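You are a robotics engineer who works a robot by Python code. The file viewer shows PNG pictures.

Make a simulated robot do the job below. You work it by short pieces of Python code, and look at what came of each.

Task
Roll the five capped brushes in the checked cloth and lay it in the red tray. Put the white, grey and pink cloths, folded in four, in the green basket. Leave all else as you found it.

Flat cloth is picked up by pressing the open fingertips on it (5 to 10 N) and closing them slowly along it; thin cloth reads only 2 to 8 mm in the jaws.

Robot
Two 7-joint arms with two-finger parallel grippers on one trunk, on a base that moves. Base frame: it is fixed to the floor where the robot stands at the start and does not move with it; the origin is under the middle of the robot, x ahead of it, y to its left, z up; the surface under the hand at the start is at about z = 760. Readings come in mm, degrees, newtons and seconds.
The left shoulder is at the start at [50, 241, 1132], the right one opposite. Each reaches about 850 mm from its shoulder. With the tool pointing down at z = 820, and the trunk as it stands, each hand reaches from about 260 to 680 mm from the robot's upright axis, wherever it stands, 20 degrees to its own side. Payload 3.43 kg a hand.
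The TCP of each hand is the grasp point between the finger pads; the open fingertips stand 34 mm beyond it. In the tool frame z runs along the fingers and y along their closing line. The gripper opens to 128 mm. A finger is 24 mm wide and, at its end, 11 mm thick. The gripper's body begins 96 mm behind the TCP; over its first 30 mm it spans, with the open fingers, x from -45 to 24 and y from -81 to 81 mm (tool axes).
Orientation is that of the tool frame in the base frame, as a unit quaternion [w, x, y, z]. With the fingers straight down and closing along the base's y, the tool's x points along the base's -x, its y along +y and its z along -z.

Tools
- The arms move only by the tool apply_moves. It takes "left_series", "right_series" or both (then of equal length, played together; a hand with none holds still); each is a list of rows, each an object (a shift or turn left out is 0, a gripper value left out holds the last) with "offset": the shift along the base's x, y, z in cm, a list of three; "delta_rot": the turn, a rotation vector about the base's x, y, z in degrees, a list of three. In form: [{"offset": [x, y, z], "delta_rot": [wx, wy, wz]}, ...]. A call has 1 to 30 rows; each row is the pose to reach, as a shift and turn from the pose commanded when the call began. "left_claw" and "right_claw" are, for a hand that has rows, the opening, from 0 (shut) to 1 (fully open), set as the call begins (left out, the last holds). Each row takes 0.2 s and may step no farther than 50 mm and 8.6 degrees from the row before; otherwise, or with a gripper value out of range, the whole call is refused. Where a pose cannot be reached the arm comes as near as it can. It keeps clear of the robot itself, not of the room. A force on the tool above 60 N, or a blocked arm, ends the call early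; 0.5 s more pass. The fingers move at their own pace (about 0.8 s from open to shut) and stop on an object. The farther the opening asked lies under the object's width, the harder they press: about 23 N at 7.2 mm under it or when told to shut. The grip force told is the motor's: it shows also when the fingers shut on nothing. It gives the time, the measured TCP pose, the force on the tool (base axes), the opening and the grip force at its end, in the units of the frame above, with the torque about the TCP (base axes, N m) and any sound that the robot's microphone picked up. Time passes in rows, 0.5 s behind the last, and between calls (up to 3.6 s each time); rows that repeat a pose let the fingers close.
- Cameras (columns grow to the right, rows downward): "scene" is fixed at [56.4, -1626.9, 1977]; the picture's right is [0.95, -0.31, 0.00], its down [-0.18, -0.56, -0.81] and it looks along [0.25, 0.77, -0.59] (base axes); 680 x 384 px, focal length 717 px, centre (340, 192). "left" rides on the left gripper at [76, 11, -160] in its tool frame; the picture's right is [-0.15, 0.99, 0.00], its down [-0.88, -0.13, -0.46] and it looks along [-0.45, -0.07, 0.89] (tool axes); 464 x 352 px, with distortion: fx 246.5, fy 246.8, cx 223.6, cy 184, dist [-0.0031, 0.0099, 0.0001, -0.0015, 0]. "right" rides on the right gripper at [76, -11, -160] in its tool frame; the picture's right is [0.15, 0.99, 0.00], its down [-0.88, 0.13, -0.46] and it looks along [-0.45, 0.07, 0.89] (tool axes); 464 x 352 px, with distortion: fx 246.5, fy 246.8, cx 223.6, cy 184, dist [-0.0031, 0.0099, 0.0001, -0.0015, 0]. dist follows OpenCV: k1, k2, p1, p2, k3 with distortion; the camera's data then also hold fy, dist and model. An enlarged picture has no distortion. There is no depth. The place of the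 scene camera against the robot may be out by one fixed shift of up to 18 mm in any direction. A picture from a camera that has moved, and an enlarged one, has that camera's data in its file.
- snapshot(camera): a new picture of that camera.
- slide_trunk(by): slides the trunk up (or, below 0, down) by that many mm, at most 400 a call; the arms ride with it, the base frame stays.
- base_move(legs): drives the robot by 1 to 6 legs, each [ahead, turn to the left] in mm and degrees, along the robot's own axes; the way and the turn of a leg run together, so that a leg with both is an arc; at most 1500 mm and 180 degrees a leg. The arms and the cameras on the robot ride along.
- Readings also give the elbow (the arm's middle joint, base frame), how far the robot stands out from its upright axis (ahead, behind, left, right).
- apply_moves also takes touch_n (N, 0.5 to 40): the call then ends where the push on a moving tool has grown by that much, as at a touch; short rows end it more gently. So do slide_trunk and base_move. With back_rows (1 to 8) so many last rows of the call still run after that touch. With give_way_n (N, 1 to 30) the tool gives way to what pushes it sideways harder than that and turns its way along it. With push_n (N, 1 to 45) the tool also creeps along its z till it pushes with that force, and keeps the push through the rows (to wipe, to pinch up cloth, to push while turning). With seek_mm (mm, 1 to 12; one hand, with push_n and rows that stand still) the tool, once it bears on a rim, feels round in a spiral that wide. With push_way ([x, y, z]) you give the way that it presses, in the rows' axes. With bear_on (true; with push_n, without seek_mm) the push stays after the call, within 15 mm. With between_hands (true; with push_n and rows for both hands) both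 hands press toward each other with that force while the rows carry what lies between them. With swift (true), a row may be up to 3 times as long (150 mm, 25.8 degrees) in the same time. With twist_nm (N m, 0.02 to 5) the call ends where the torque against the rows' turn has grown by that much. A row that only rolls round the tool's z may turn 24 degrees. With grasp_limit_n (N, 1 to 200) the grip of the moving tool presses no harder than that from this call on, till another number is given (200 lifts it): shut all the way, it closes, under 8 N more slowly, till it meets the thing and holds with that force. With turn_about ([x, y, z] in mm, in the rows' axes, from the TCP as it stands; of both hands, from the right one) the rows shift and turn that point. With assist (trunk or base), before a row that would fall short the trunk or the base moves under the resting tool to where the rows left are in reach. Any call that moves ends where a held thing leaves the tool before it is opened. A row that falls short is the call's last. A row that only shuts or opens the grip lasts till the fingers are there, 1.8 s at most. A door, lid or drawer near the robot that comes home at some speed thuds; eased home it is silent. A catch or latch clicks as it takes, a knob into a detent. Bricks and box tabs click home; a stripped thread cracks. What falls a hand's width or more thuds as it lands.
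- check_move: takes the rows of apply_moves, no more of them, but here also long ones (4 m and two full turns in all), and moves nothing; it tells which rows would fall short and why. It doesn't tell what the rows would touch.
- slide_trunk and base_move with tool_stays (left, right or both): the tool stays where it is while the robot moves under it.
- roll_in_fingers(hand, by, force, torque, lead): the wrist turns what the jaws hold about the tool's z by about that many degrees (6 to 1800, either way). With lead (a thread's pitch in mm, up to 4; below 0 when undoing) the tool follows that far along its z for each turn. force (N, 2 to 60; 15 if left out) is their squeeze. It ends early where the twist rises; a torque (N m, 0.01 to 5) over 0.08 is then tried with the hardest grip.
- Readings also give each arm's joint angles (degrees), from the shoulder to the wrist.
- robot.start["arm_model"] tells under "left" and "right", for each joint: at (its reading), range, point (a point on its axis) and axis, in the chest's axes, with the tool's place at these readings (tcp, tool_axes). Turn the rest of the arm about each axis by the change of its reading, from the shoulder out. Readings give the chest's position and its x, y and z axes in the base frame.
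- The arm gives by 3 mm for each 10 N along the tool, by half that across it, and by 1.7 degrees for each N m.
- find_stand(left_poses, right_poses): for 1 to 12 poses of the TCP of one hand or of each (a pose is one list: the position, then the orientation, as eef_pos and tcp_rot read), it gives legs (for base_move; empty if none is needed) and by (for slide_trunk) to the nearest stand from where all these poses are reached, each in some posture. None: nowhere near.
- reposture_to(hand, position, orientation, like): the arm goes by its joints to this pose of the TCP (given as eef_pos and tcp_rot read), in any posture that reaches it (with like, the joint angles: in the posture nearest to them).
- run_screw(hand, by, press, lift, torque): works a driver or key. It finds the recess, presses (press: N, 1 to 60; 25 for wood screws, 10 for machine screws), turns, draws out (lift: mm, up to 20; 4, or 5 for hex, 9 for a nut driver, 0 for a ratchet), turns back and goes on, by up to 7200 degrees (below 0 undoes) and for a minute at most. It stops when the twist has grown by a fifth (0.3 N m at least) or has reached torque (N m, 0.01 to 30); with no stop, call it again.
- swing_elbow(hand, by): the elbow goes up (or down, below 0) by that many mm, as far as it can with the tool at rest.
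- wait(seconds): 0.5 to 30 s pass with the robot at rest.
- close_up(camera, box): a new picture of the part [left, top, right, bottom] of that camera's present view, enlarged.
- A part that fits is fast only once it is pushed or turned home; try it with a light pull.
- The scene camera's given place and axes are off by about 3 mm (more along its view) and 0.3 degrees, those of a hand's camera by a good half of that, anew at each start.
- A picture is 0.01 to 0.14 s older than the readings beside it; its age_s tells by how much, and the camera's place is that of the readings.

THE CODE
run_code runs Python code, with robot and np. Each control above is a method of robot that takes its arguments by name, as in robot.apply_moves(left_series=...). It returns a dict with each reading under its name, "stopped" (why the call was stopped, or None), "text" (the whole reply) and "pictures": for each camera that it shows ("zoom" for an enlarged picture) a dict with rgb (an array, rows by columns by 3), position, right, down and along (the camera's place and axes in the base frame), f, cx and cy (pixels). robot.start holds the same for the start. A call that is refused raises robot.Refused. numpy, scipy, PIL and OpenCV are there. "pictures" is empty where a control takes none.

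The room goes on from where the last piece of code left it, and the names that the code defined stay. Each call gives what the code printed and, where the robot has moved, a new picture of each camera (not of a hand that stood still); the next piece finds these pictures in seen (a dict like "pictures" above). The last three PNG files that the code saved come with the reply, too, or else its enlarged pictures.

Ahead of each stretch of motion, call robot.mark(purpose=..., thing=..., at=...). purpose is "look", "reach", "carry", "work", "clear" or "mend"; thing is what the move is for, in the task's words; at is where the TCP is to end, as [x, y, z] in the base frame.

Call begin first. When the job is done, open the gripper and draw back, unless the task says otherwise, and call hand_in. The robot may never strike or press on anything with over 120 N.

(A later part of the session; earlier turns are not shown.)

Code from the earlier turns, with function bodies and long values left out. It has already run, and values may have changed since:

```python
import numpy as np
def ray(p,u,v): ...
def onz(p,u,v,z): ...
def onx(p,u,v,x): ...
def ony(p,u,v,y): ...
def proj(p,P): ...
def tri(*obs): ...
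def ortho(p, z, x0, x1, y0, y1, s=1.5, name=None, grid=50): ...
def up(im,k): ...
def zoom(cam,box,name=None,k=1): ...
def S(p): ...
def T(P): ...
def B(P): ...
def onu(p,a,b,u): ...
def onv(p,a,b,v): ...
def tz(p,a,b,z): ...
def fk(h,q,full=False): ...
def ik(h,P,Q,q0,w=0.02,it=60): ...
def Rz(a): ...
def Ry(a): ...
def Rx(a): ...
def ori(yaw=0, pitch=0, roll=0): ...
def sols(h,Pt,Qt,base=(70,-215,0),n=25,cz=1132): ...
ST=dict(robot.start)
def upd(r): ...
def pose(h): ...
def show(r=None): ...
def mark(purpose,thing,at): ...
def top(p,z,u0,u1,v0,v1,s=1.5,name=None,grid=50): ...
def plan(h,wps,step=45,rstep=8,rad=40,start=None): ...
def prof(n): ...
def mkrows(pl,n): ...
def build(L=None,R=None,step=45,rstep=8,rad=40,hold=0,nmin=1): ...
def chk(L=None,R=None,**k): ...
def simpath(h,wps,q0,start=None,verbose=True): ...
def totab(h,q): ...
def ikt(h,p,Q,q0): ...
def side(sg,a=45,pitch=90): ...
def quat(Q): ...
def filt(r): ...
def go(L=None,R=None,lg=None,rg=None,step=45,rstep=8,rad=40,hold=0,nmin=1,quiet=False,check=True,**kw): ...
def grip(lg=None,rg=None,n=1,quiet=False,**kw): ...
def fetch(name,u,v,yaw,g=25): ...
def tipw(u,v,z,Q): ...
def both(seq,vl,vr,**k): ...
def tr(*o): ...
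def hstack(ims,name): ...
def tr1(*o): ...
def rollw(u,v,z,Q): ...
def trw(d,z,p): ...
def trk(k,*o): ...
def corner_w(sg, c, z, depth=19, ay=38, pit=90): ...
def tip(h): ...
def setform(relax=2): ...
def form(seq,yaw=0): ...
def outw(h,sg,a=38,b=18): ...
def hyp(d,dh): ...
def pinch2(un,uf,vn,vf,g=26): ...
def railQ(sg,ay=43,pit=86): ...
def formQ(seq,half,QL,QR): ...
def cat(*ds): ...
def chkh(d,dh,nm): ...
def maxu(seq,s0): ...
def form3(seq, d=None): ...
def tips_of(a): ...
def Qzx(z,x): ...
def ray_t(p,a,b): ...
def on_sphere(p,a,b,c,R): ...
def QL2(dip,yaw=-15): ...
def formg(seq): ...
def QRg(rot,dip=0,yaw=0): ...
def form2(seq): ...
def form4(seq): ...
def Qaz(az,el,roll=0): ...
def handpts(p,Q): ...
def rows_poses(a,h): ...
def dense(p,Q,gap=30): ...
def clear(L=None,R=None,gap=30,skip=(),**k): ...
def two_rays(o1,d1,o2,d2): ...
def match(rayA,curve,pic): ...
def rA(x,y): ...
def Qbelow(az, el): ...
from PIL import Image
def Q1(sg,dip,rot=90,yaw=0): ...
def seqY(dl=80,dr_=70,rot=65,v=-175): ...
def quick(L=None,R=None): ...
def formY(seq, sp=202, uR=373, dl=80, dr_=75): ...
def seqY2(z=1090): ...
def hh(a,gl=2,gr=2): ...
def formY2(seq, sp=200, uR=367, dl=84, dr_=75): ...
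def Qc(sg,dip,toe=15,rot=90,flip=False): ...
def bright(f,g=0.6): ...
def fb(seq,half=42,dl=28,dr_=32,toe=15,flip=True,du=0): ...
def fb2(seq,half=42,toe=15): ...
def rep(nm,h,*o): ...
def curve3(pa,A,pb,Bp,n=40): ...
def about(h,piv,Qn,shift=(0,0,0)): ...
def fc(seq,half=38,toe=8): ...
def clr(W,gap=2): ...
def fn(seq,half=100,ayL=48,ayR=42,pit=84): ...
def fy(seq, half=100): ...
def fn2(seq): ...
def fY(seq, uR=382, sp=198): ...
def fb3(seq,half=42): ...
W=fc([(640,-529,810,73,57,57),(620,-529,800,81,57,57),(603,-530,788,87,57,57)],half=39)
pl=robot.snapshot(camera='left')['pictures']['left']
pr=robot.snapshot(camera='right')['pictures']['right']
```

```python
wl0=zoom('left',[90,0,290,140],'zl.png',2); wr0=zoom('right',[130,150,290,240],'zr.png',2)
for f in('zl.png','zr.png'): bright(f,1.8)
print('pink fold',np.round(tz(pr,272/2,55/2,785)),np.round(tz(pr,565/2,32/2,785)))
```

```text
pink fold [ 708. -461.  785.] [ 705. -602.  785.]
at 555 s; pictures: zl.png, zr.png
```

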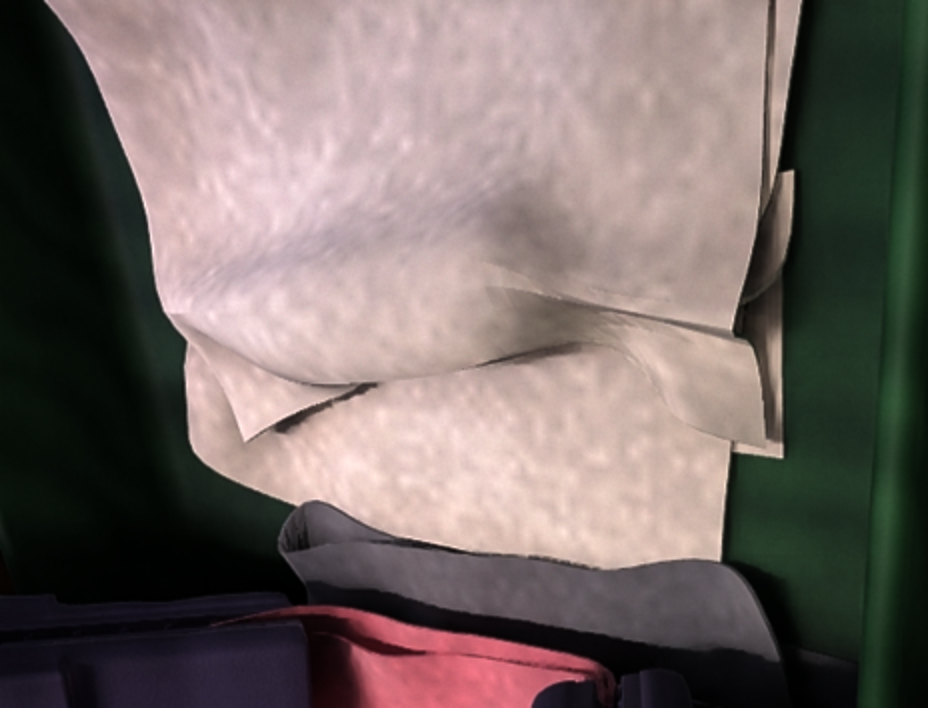

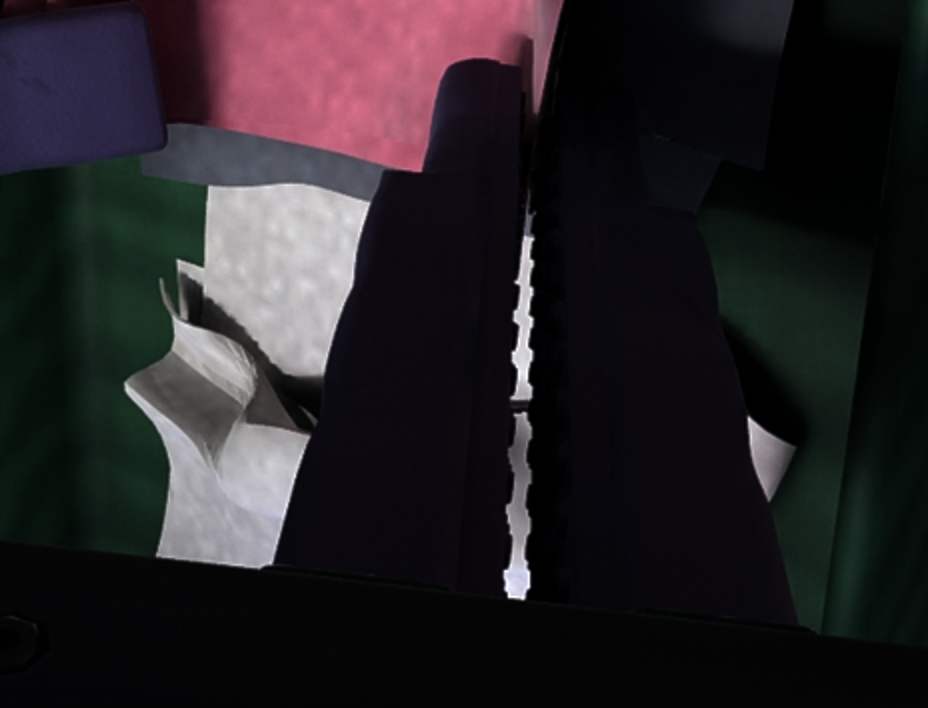

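```python
pL,QL=pose('left'); pR,QR=pose('right')
WL=[(pL-36*QL[:,2],QL),tipw(578,-452,850,Qc(1,52,8,87,True))]
WR=[(pR-36*QR[:,2],QR),tipw(570,-592,838,Qc(-1,62,5,87))]
clear(WL,WR,15,skip=('pink',),step=16,rad=12); print(quick(WL,WR))
mark('clear','pink cloth',WL[-1][0])
grip(15,15,n=2,quiet=True)
r=go(L=WL,R=WR,step=16,rad=12)
pl=robot.snapshot(camera='left')['pictures']['left']; pr=robot.snapshot(camera='right')['pictures']['right']
Image.fromarray(up(pl['rgb'],2)).save('l.png'); Image.fromarray(up(pr['rgb'],2)).save('r.png'); zs=zoom('scene',[290,270,460,384],'zs.png',2)
```

```text
left {'table': (25, 1), 'bkL': (8, 1)}
right {'table': (23, 1), 'bkR': (15, 1), 'stripe': (23, 3)}
every row is in reach
t 557.9 stopped: None
left [ 574.  -430.9  876.2] z [0.13, -0.61, -0.78] x [-0.99, -0.14, -0.05] gap 15.2 grip 0.2 F [ 0.6 -0.6 -0.4] q [79, 18, -87, 90, -108, 52, -83]
right [ 567.  -608.   867.8] z [0.09, 0.47, -0.88] x [0.99, -0.09, 0.05] gap 14.4 grip 0.0 F [2.6 2.2 1.5] q [80, 45, -81, 62, -69, 83, 4]
at 558 s; pictures: scene, right, left, l.png, r.png, zs.png
```

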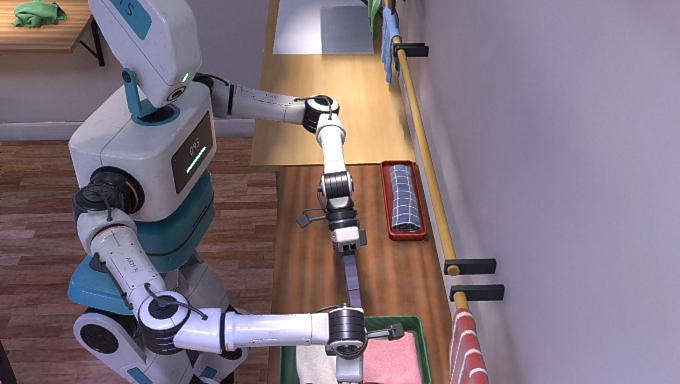

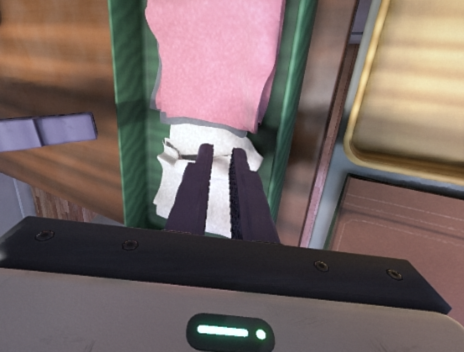

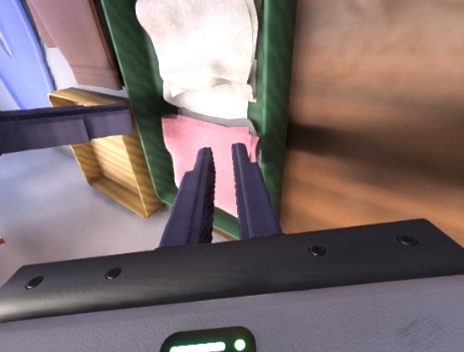

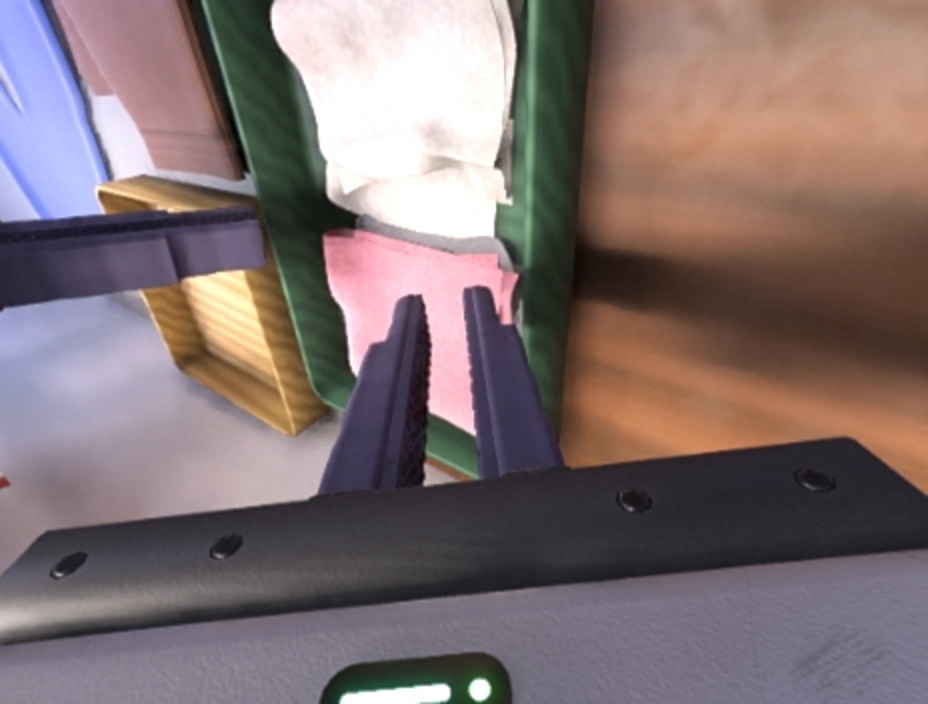

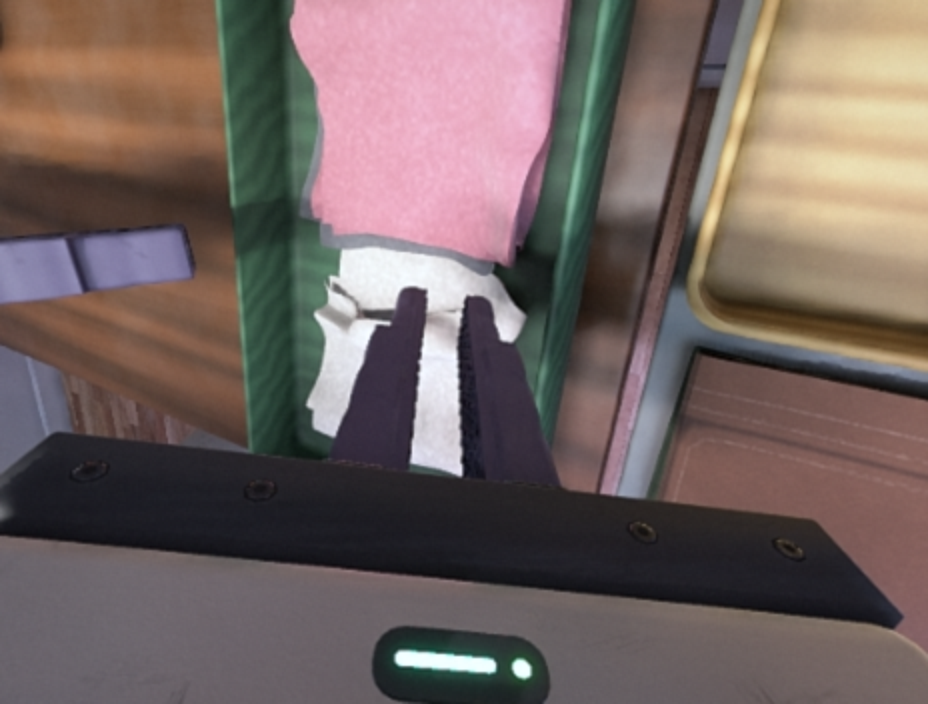

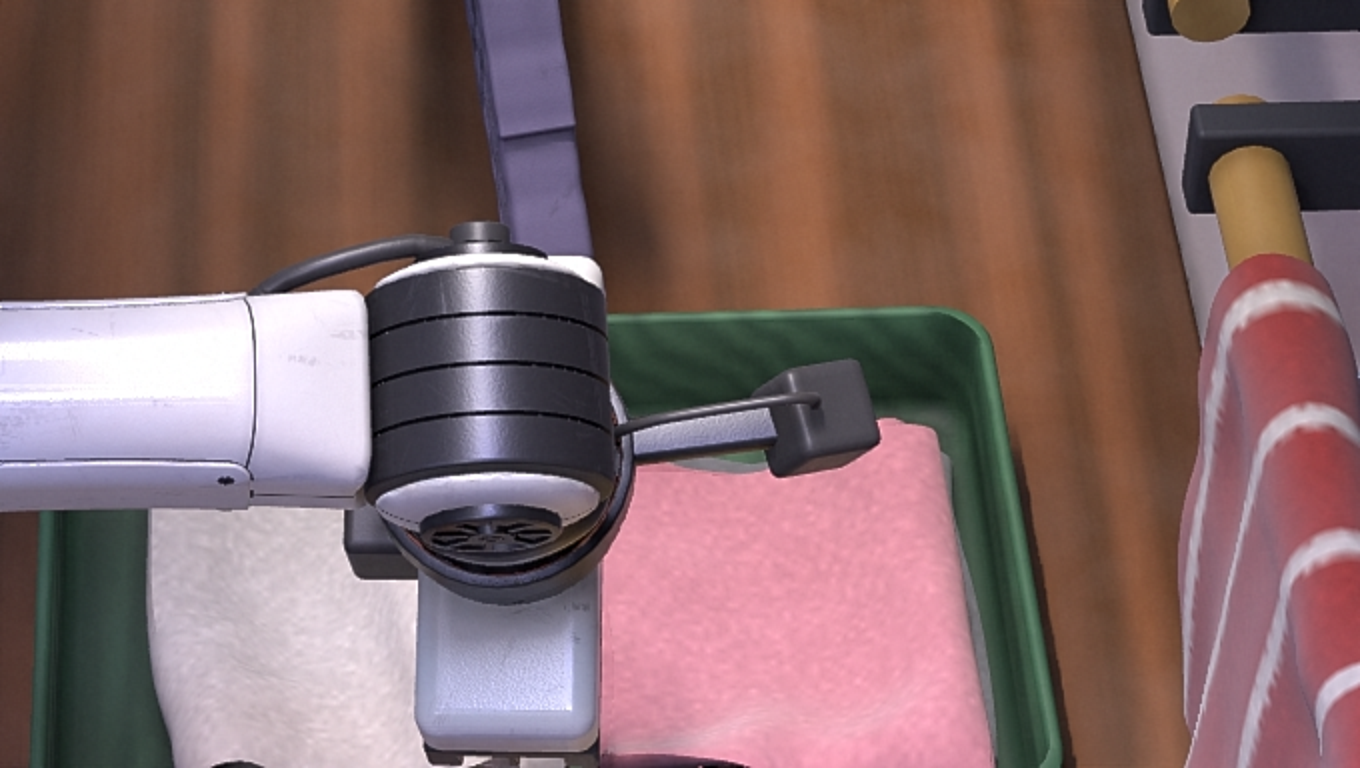

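```python
wl1=zoom('left',[140,50,270,130],'zl.png',2); wr1=zoom('right',[145,110,275,200],'zr.png',2); wl2=zoom('left',[120,0,280,125],'zl2.png',2)
for f in('zl.png','zr.png','zl2.png'): bright(f,2.2)
print(wl1['rgb'].shape,wr1['rgb'].shape)
```

```text
(354, 464, 3) (354, 464, 3)
at 558 s; pictures: zl.png, zr.png, zl2.png
```

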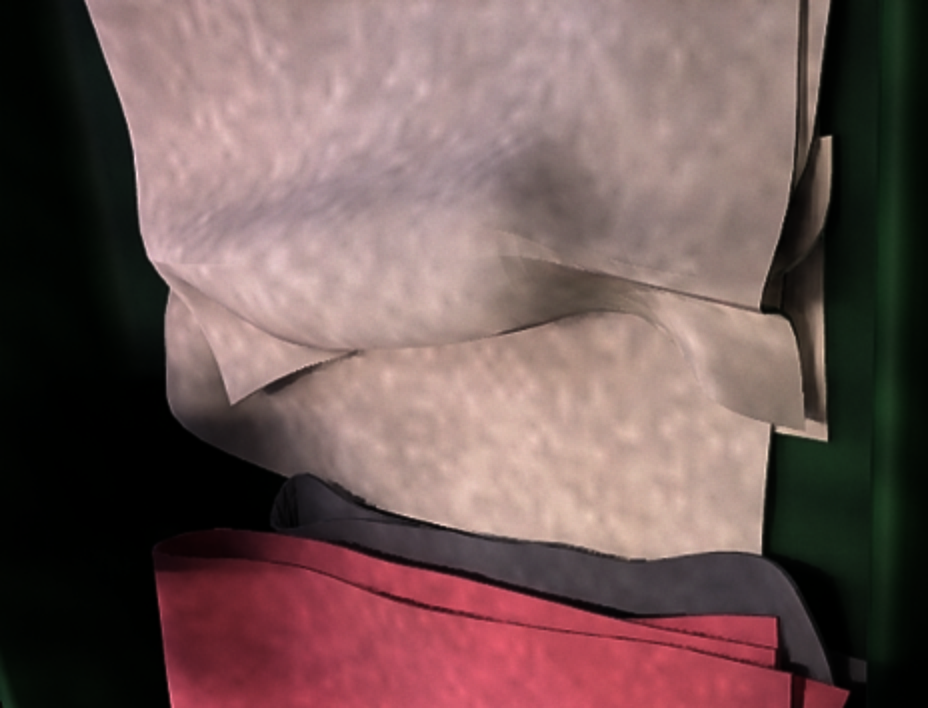

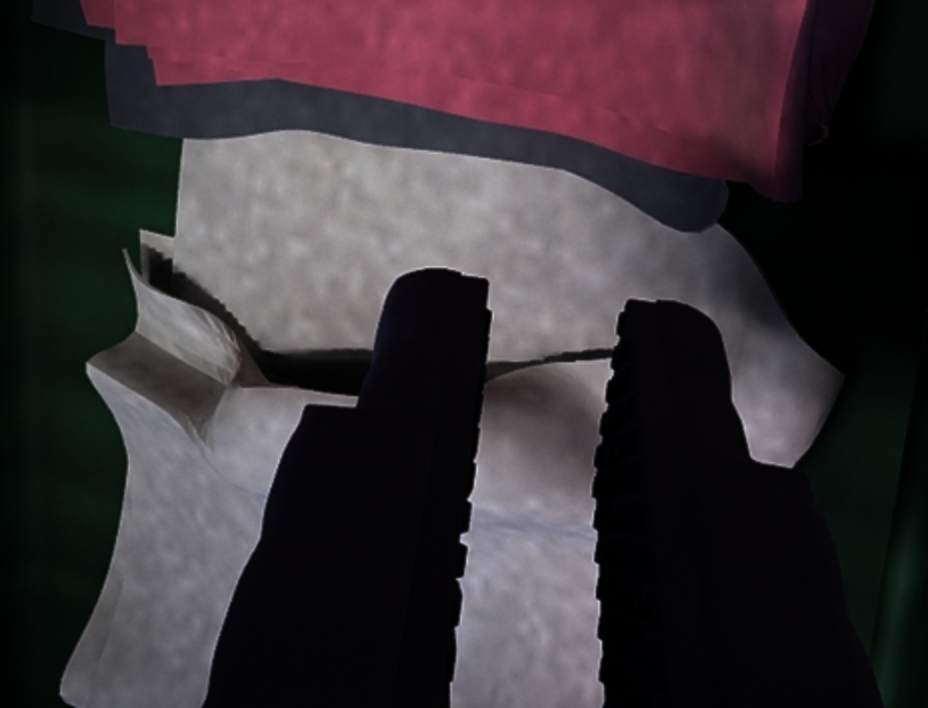

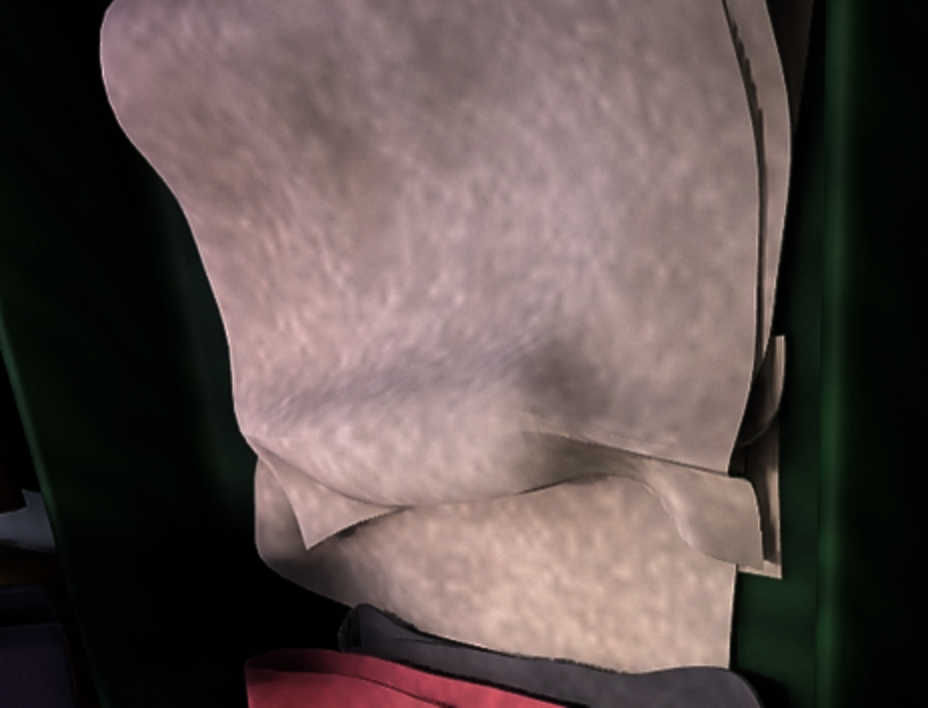

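```python
for nm,o in dict(apex=((wl0,247,441),(wl1,233,404)),bulgeR=((wl0,166,312),(wl1,150,258)),flapL=((wl0,372,384),(wl1,357,351)),ridge=((wl1,762,308),(wr1,87,365)),A=((wl1,803,430),(wr1,125,250)),B=((wl1,828,440),(wr1,141,230)),C=((wl0,795,172),(wl1,832,136)),lowfold=((wl1,172,412),(wr1,843,377))).items():
    X,e=tr(*o); print(nm,np.round(X,1),e)
for h in('left','right'): print(h,[j['range'] for j in robot.start['arm_model'][h]['joints']] if 'joints' in robot.start['arm_model'][h] else robot.start['arm_model'][h])
print({k:v for k,v in ST.items() if 'trunk' in k or 'robot' in k or 'chest' in k})
```

```text
apex [ 560.1 -584.7  778. ] [0.2, 0.2]
bulgeR [ 535.3 -592.8  783.5] [0.1, 0.1]
flapL [ 538.4 -518.8  808.5] [1.5, 1.5]
ridge [ 534.5 -469.3  783. ] [0.8, 0.8]
A [ 553.6 -469.3  772.6] [1.1, 1.1]
B [ 556.3 -468.5  767.2] [1.1, 1.1]
C [ 515.4 -467.7  768.4] [0.2, 0.2]
lowfold [ 562.8 -605.1  776.5] [1.6, 1.6]
left {'at': [134.94, -12.57, -106.49, 44.02, -40.98, 104.68, -123.35], 'range': [[-66.0, 170.0], [-23.0, 147.0], [-147.0, 147.0], [2.0, 144.0], [-164.0, 164.0], [-115.0, 115.0], [-172.0, 172.0]], 'point': [[50.0, 176.7, 0.0], [50.0, 241.1, 0.0], [114.3, 220.9, 64.1], [265.2, 155.0, 206.8], [325.3, 88.0, 245.7], [434.2, -76.6, 297.5], [434.1, -76.7, 242.5]], 'axis': [[0.0, -1.0, 0.0], [-0.7064, 0.0, 0.7079], [-0.6909, 0.2176, -0.6894], [0.721, 0.2771, -0.6351], [-0.5336, 0.8068, -0.2538], [0.8342, 0.5514, -0.001], [0.0007, 0.0009, 1.0]], 'slides': [False, False, False, False, False, False, False], 'tcp': [434.0, -76.8, 61.5], 'tool_axes': [[-1.0, -0.002, 0.0007], [-0.002, 1.0, -0.0009], [-0.0007, -0.0009, -1.0]]}
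right {'at': [19.18, 135.37, 11.33, 99.07, -38.29, 110.02, -164.68], 'range': [[-66.0, 170.0], [-23.0, 147.0], [-147.0, 147.0], [2.0, 144.0], [-164.0, 164.0], [-115.0, 115.0], [-172.0, 172.0]], 'point': [[50.0, -176.8, 0.0], [50.0, -241.2, 0.0], [28.3, -306.5, 62.5], [-4.9, -456.1, 217.4], [80.3, -445.7, 264.8], [265.3, -395.0, 334.4], [265.1, -394.7, 279.4]], 'axis': [[0.0, -1.0, 0.0], [-0.9445, 0.0, -0.3286], [-0.2338, -0.7026, 0.6721], [-0.4118, 0.6978, 0.5861], [0.9066, 0.2488, 0.3409], [-0.2662, 0.9639, 0.0046], [-0.0027, 0.004, -1.0]], 'slides': [False, False, False, False, False, False, False], 'tcp': [264.6, -394.0, 98.4], 'tool_axes': [[-1.0, -0.0022, 0.0027], [-0.0022, 1.0, 0.004], [-0.0027, 0.004, -1.0]]}
{'trunk travel left (down, up)': [-294.0, 107.0], 'robot x, y, heading': [36.0, -219.9, -31.1], 'chest position': [35.2, -219.1, 1122.7], 'chest axes': [[0.856, -0.517, 0.0], [0.517, 0.856, -0.0001], [0.0001, 0.0001, 1.0]]}
at 558 s; pictures: none, as the robot has not moved
```

```python
QV=Q1(-1,88)
WR=[tipw(545,-590,838,Qc(-1,75,2,89)),tipw(512,-585,822,QV)]
QLw=Qc(1,30,0,90,True)
WL=[tipw(565,-400,880,Qc(1,44,5,88,True)),tipw(525,-330,890,QLw)]
clear(WL,None,15,skip=('pink',),step=30); clear(None,WR,46,skip=('pink',),step=30); print(quick(WL,WR)); print(hh(build(WL,WR,step=30),15,46))
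print(quick(None,[tipw(512,-585,765,QV),tipw(512,-520,900,QV),tipw(505,-455,900,QV)]))
```

```text
left {'bkL': (38, 1)}
right {'bkR': (16, 5)}
every row is in reach
[106, 128, 151, 168, 171, 174, 176]
every row is in reach
at 558 s; pictures: scene
```

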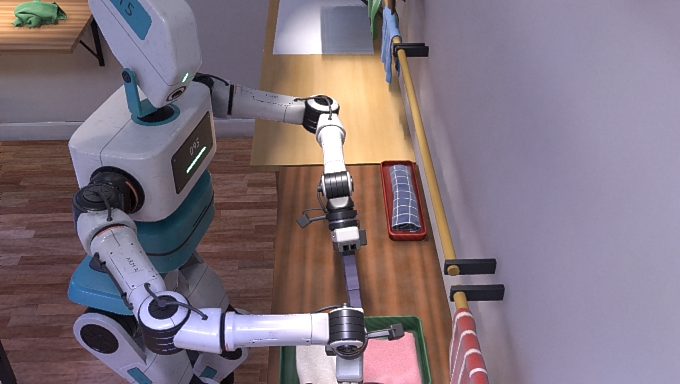

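```python
mark('mend','white cloth',tipw(512,-585,822,QV)[0])
r=go(L=WL,R=WR,rg=46,step=30)
pl=robot.snapshot(camera='left')['pictures']['left']; pr=robot.snapshot(camera='right')['pictures']['right']
wr2=zoom('right',[120,70,330,230],'zr.png',2); wl3=zoom('left',[150,60,300,175],'zl.png',2); zs=zoom('scene',[270,300,440,384],'zs.png',2)
for f in('zl.png','zr.png'): bright(f,1.5)
```

```text
t 559.9 stopped: None
left [ 525.1 -300.6  906.9] z [-0.0, -0.86, -0.5] x [-1.0, 0.0, 0.0] gap 15.2 grip 0.0 F [ 0.3 -1.   0.1] q [66, 52, -80, 117, -88, 30, -113]
right [ 511.8 -585.6  855.5] z [0.0, 0.03, -1.0] x [1.0, 0.0, 0.0] gap 45.6 grip 0.1 F [-2.3  3.   2.2] q [87, 48, -91, 90, -90, 86, 27]
at 560 s; pictures: scene, right, left, zs.png, zl.png, zr.png
```

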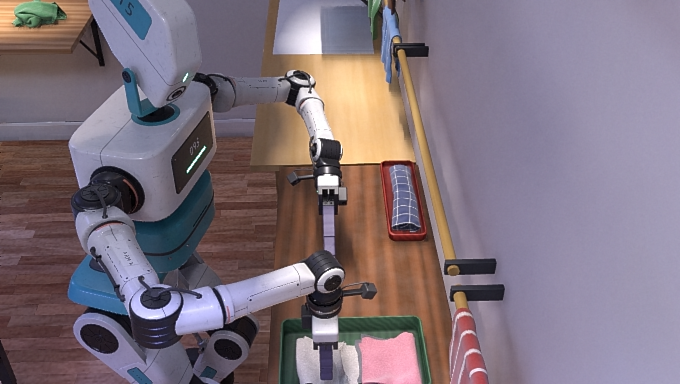

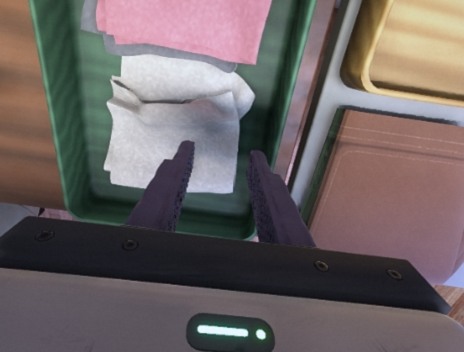

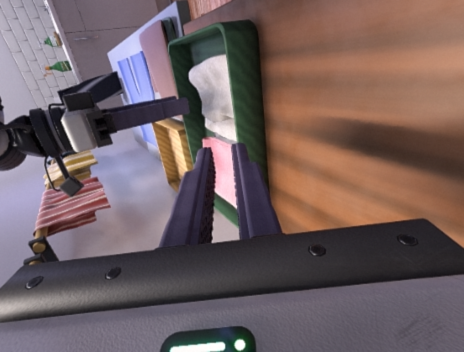

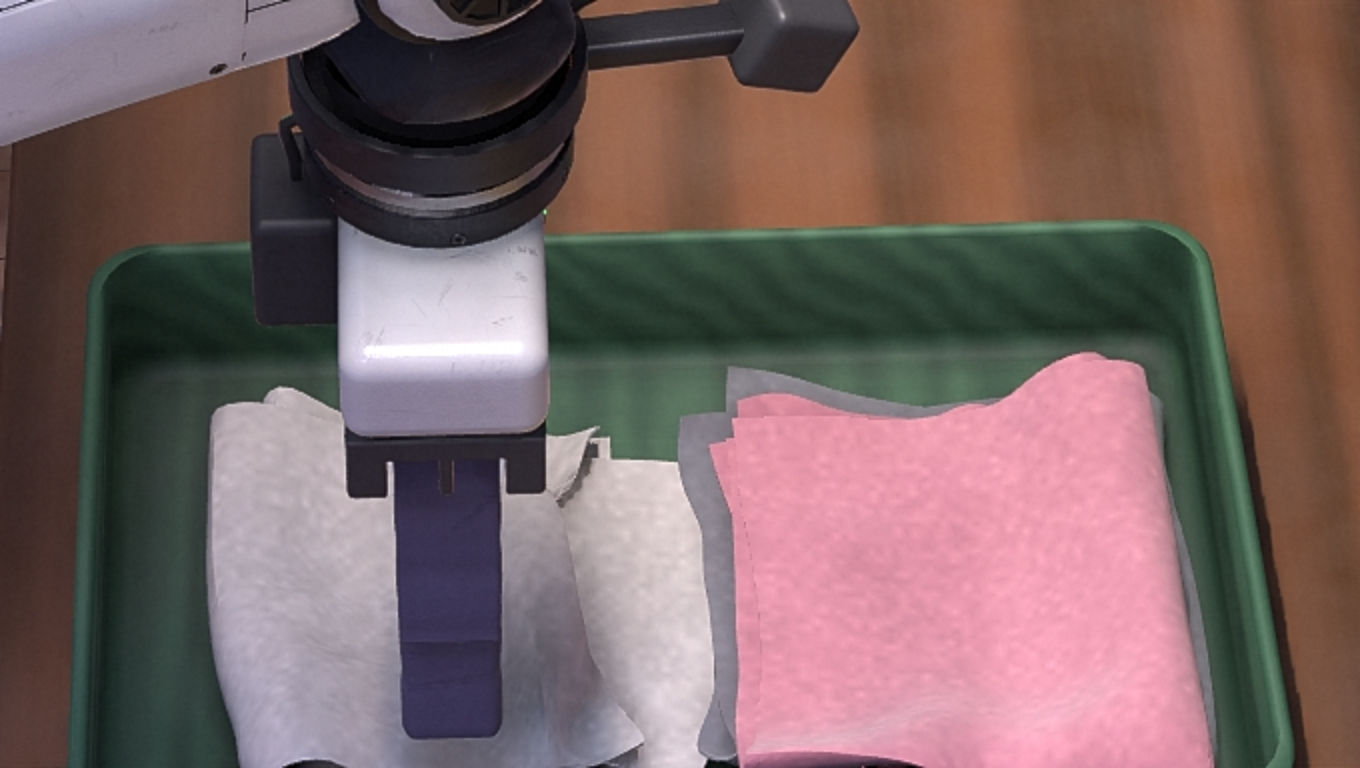

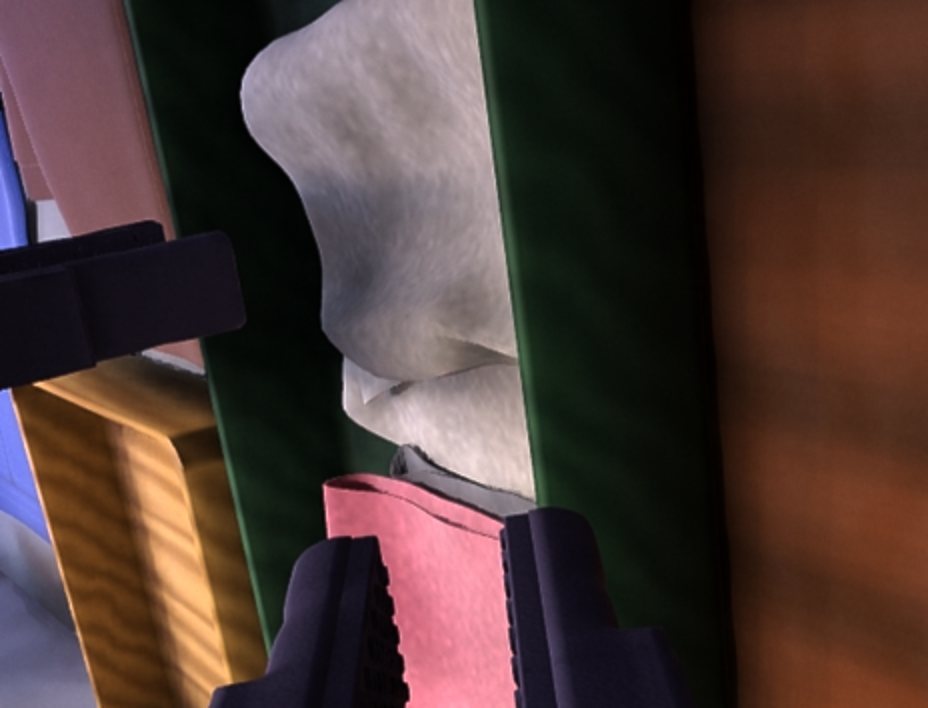

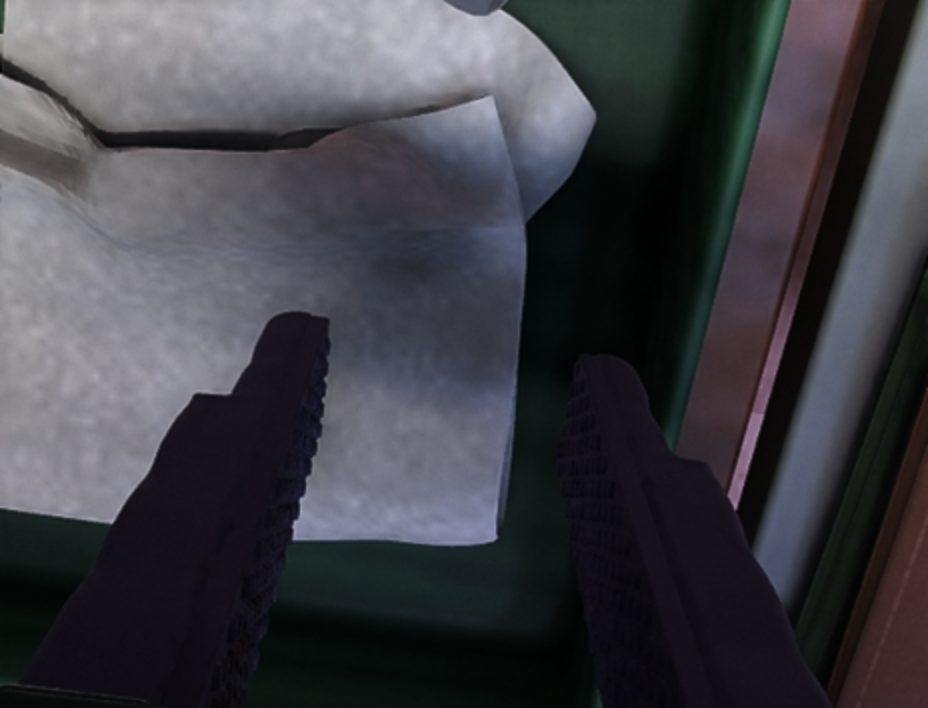

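```python
for px in ((493,97),(526,225),(522,300),(517,400),(505,470),(497,540)):
    print('upper',px,[np.round(tz(wr2,px[0]/2,px[1]/2,z),0)[:2].tolist() for z in (775,783,790)])
for px in ((596,118),(560,185),(526,222),(514,445),(503,530)):
    print('lower',px,[np.round(tz(wr2,px[0]/2,px[1]/2,z),0)[:2].tolist() for z in (764,770,776)])
print(tr((wr2,493,97),(wl3,364,402)),tr((wr2,596,118),(wl3,344,408)),tr((wr2,526,225),(wl3,325,328)),tr((wr2,497,540),(wl3,248,75)))
# profile of the upper edge: intersect left-camera rays with the right camera's edge plane
oR=ray_t(wr2,0,0)[0]
def edge3d(pa,poly_a,pb,pts_b):
    out=[]
    P=np.array(poly_a,float); ts=np.linspace(0,len(P)-1,400); Pi=np.c_[np.interp(ts,range(len(P)),P[:,0]),np.interp(ts,range(len(P)),P[:,1])]
    for b in pts_b:
        ob,db=ray_t(pb,b[0]/2,b[1]/2); best=min((two_rays(*ray_t(pa,x/2,y/2),ob,db)[::-1] for x,y in Pi),key=lambda t:t[0]); out.append((np.round(best[1],1).tolist(),round(best[0],1)))
    return out
for o in edge3d(wr2,[(493,97),(515,175),(526,225),(525,270),(520,330),(517,400),(505,470),(497,540)],wl3,[(325,328),(322,270),(312,225),(295,185),(265,152),(243,110),(248,75)]): print(o)
print('wall foot',np.round(tz(wr2,600/2,560/2,763)),np.round(tz(wr2,680/2,150/2,763)),'rim',np.round(tz(wr2,715/2,200/2,806)),np.round(tz(wr2,737/2,205/2,806)))
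```

```text
upper (493, 97) [[561.0, -582.0], [562.0, -582.0], [563.0, -582.0]]
upper (526, 225) [[536.0, -593.0], [538.0, -593.0], [540.0, -592.0]]
upper (522, 300) [[520.0, -595.0], [522.0, -595.0], [524.0, -594.0]]
upper (517, 400) [[496.0, -599.0], [499.0, -598.0], [501.0, -597.0]]
upper (505, 470) [[477.0, -599.0], [481.0, -598.0], [484.0, -598.0]]
upper (497, 540) [[458.0, -600.0], [462.0, -600.0], [466.0, -599.0]]
lower (596, 118) [[559.0, -605.0], [560.0, -604.0], [561.0, -604.0]]
lower (560, 185) [[544.0, -600.0], [545.0, -599.0], [546.0, -599.0]]
lower (526, 222) [[535.0, -594.0], [536.0, -594.0], [537.0, -593.0]]
lower (514, 445) [[479.0, -601.0], [482.0, -600.0], [485.0, -600.0]]
lower (503, 530) [[455.0, -602.0], [458.0, -602.0], [461.0, -601.0]]
(array([ 560.1, -582.3,  778.7]), [1.8, 1.8]) (array([ 562.2, -603.2,  777.1]), [1.4, 1.4]) (array([ 536.9, -593.2,  782.3]), [1.0, 1.0]) (array([ 464. , -599.3,  788.7]), [1.0, 1.0])
([535.9, -593.2, 782.7], np.float64(0.0))
([519.5, -595.4, 779.1], np.float64(0.1))
([506.4, -597.0, 779.0], np.float64(0.0))
([494.5, -598.1, 781.6], np.float64(0.0))
([484.0, -597.7, 789.3], np.float64(0.1))
([471.8, -598.3, 793.3], np.float64(0.1))
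([464.0, -599.3, 788.7], np.float64(2.0))
wall foot [ 450. -629.  763.] [ 556. -625.  763.] rim [ 553. -626.  806.] [ 553. -630.  806.]
at 560 s; pictures: none, as the robot has not moved
```

```python
QV=Q1(-1,88)
mark('mend','white cloth',tipw(509,-581,765,QV)[0])
clear(None,[tipw(509,-581,800,QV),tipw(509,-581,766,QV)],42,skip=('pink','table'),step=15)
r=go(R=[tipw(509,-581,800,QV),tipw(509,-581,776,QV)],rg=41,step=20,hold=2); print(tip('right'))
r=go(R=[tipw(509,-581,761,QV)],step=2.5,touch_n=5); print(tip('right'))
r=upd(robot.wait(seconds=0.5)); show(r)
zr=zoom('right',[120,60,330,220],'zr.png',2); zl=zoom('left',[150,60,300,175],'zl.png',2); zs=zoom('scene',[270,300,440,384],'zs.png',2)
```

```text
right {'bkR': (7, 5)}
t 561.1 stopped: None
left [ 524.9 -300.8  907. ] z [-0.0, -0.86, -0.51] x [-1.0, 0.0, -0.0] gap 15.2 grip 0.1 F [ 0.5 -0.9  0.3] q [66, 52, -80, 117, -88, 30, -113]
right [ 508.7 -582.2  810.2] z [0.0, 0.04, -1.0] x [1.0, -0.0, 0.0] gap 40.7 grip 0.0 F [-0.7  0.4  1.8] q [82, 47, -93, 90, -93, 80, 28]
[ 508.7 -580.7  776.2]
t 563.3 stopped: stopped in row 8 (right hand): the force on the tool changed by as much as was asked; the commanded pose now lies on the row's line, as far along as the tool got
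left [ 524.8 -300.8  906.9] z [-0.0, -0.86, -0.51] x [-1.0, 0.0, -0.0] gap 15.2 grip 0.0 F [ 0.2 -0.7  0.3] q [66, 52, -80, 117, -88, 30, -113]
right [ 509.4 -582.5  799.8] z [-0.0, 0.03, -1.0] x [1.0, 0.0, -0.0] gap 40.7 grip 0.0 F [-0.7  0.4  1.7] q [81, 47, -93, 89, -94, 80, 27]
  > stopped in row 8 (right hand): the force on the tool changed by as much as was asked; the commanded pose now lies on the row's line, as far along as the tool got
[ 509.3 -581.4  765.8]
t 563.8 stopped: None
left [ 524.9 -300.8  907. ] z [-0.0, -0.86, -0.51] x [-1.0, 0.0, -0.0] gap 15.2 grip 0.1 F [ 0.3 -0.6  0.3] q [66, 52, -80, 117, -88, 30, -113]
right [ 508.7 -582.3  799.6] z [0.0, 0.03, -1.0] x [1.0, 0.0, 0.0] gap 40.7 grip 0.1 F [0.5 0.5 2.7] q [81, 47, -93, 89, -94, 80, 27]
at 564 s; pictures: scene, right, zr.png, zl.png, zs.png
```

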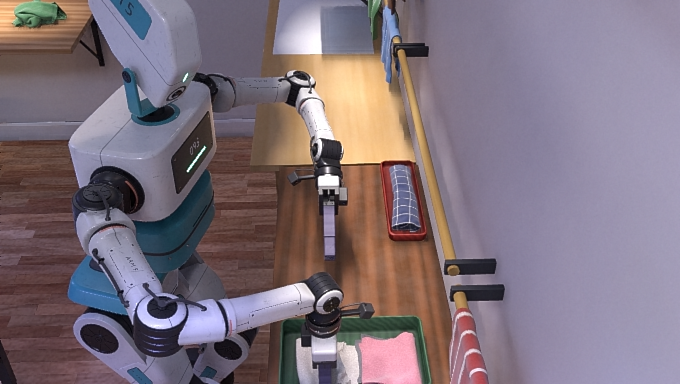

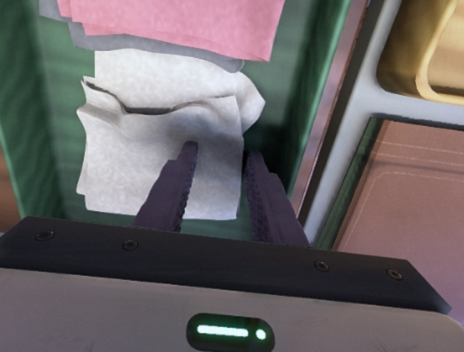

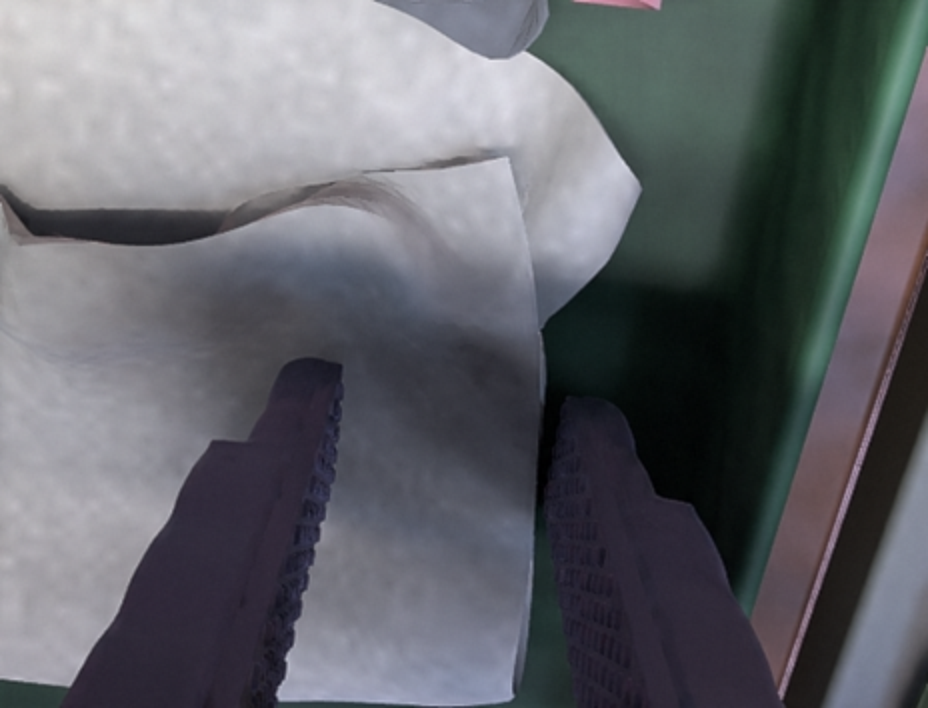

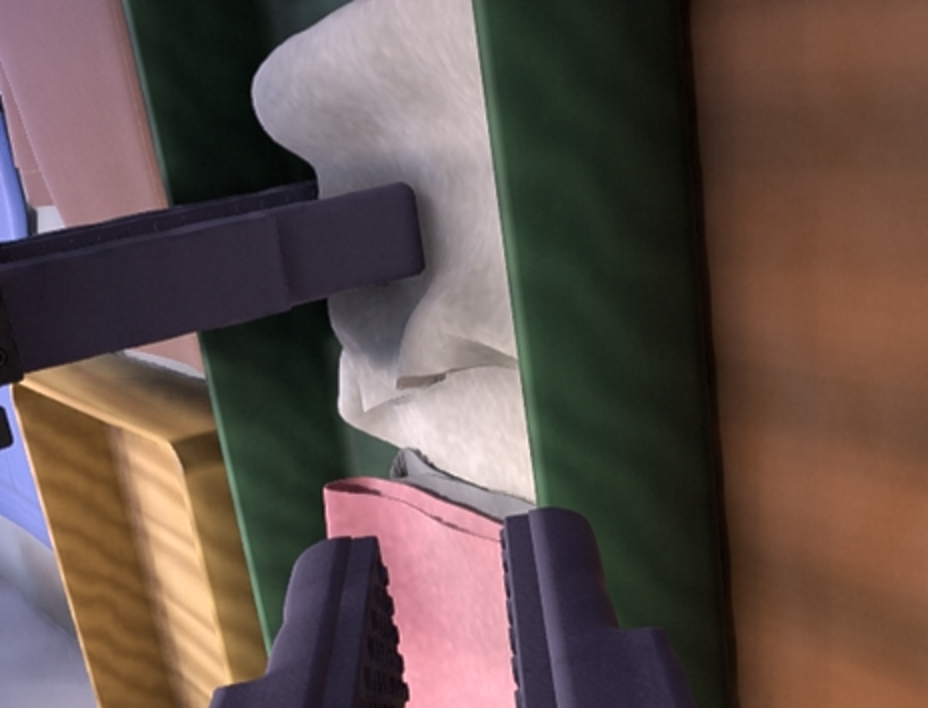

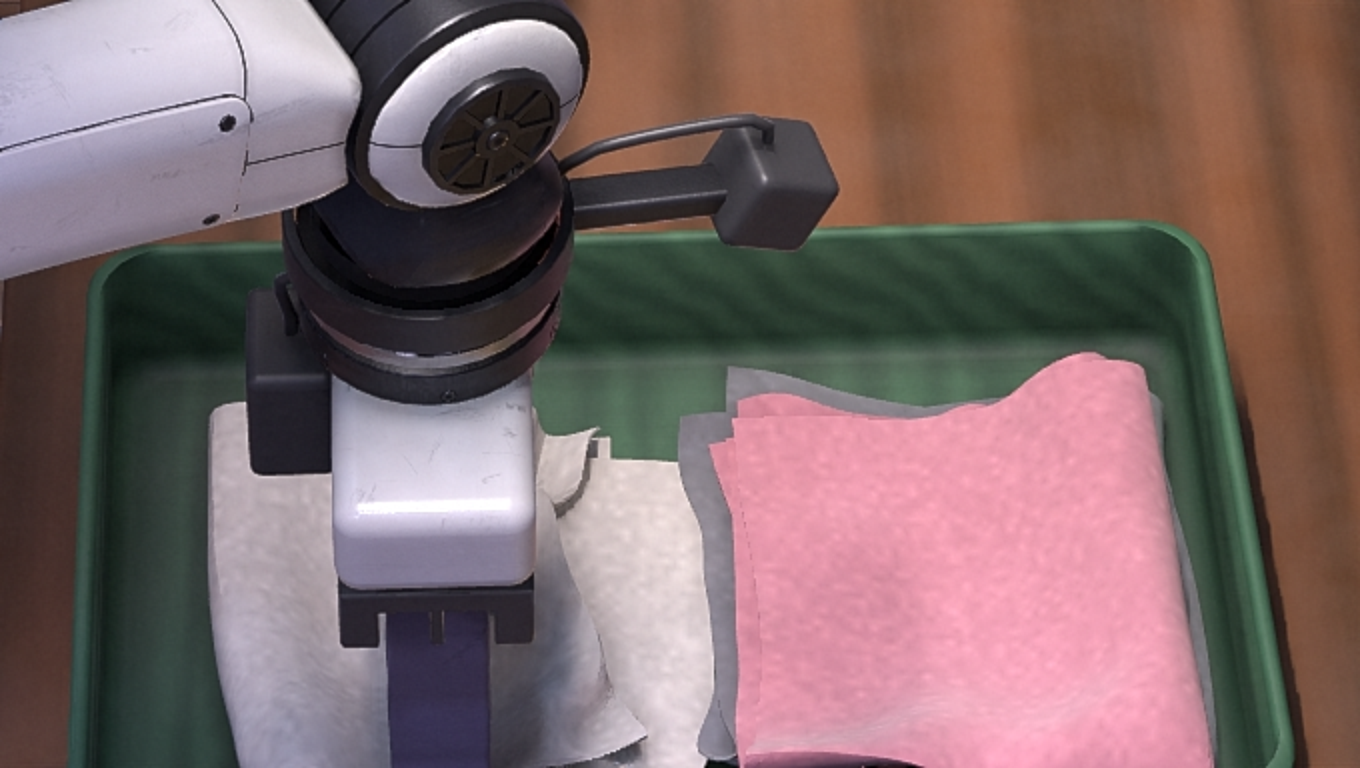

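```python
mark('mend','white cloth',tipw(509,-562,765,QV)[0])
for g,v,z in ((31,-576.4,764.8),(21,-571.4,764.8),(12.5,-567,764.9)):
    r=go(R=[tipw(509,v,z,QV)],rg=g,step=4,quiet=True,check=False); print(np.round(tip('right'),1),ST['right_finger_gap'],T(ST['right_force']))
zr=zoom('right',[120,60,330,220],'zr.png',2); zl=zoom('left',[150,60,300,175],'zl.png',2)
```

```text
[ 508.7 -577.2  765.8] 30.8 [-0.6 -0.9  4.6]
[ 509.  -571.6  765.8] 20.5 [-2.  -1.1  7. ]
[ 509.4 -567.3  765.9] 12.2 [ 0.3 -3.4  8.7]
at 566 s; pictures: scene, right, zr.png, zl.png
```

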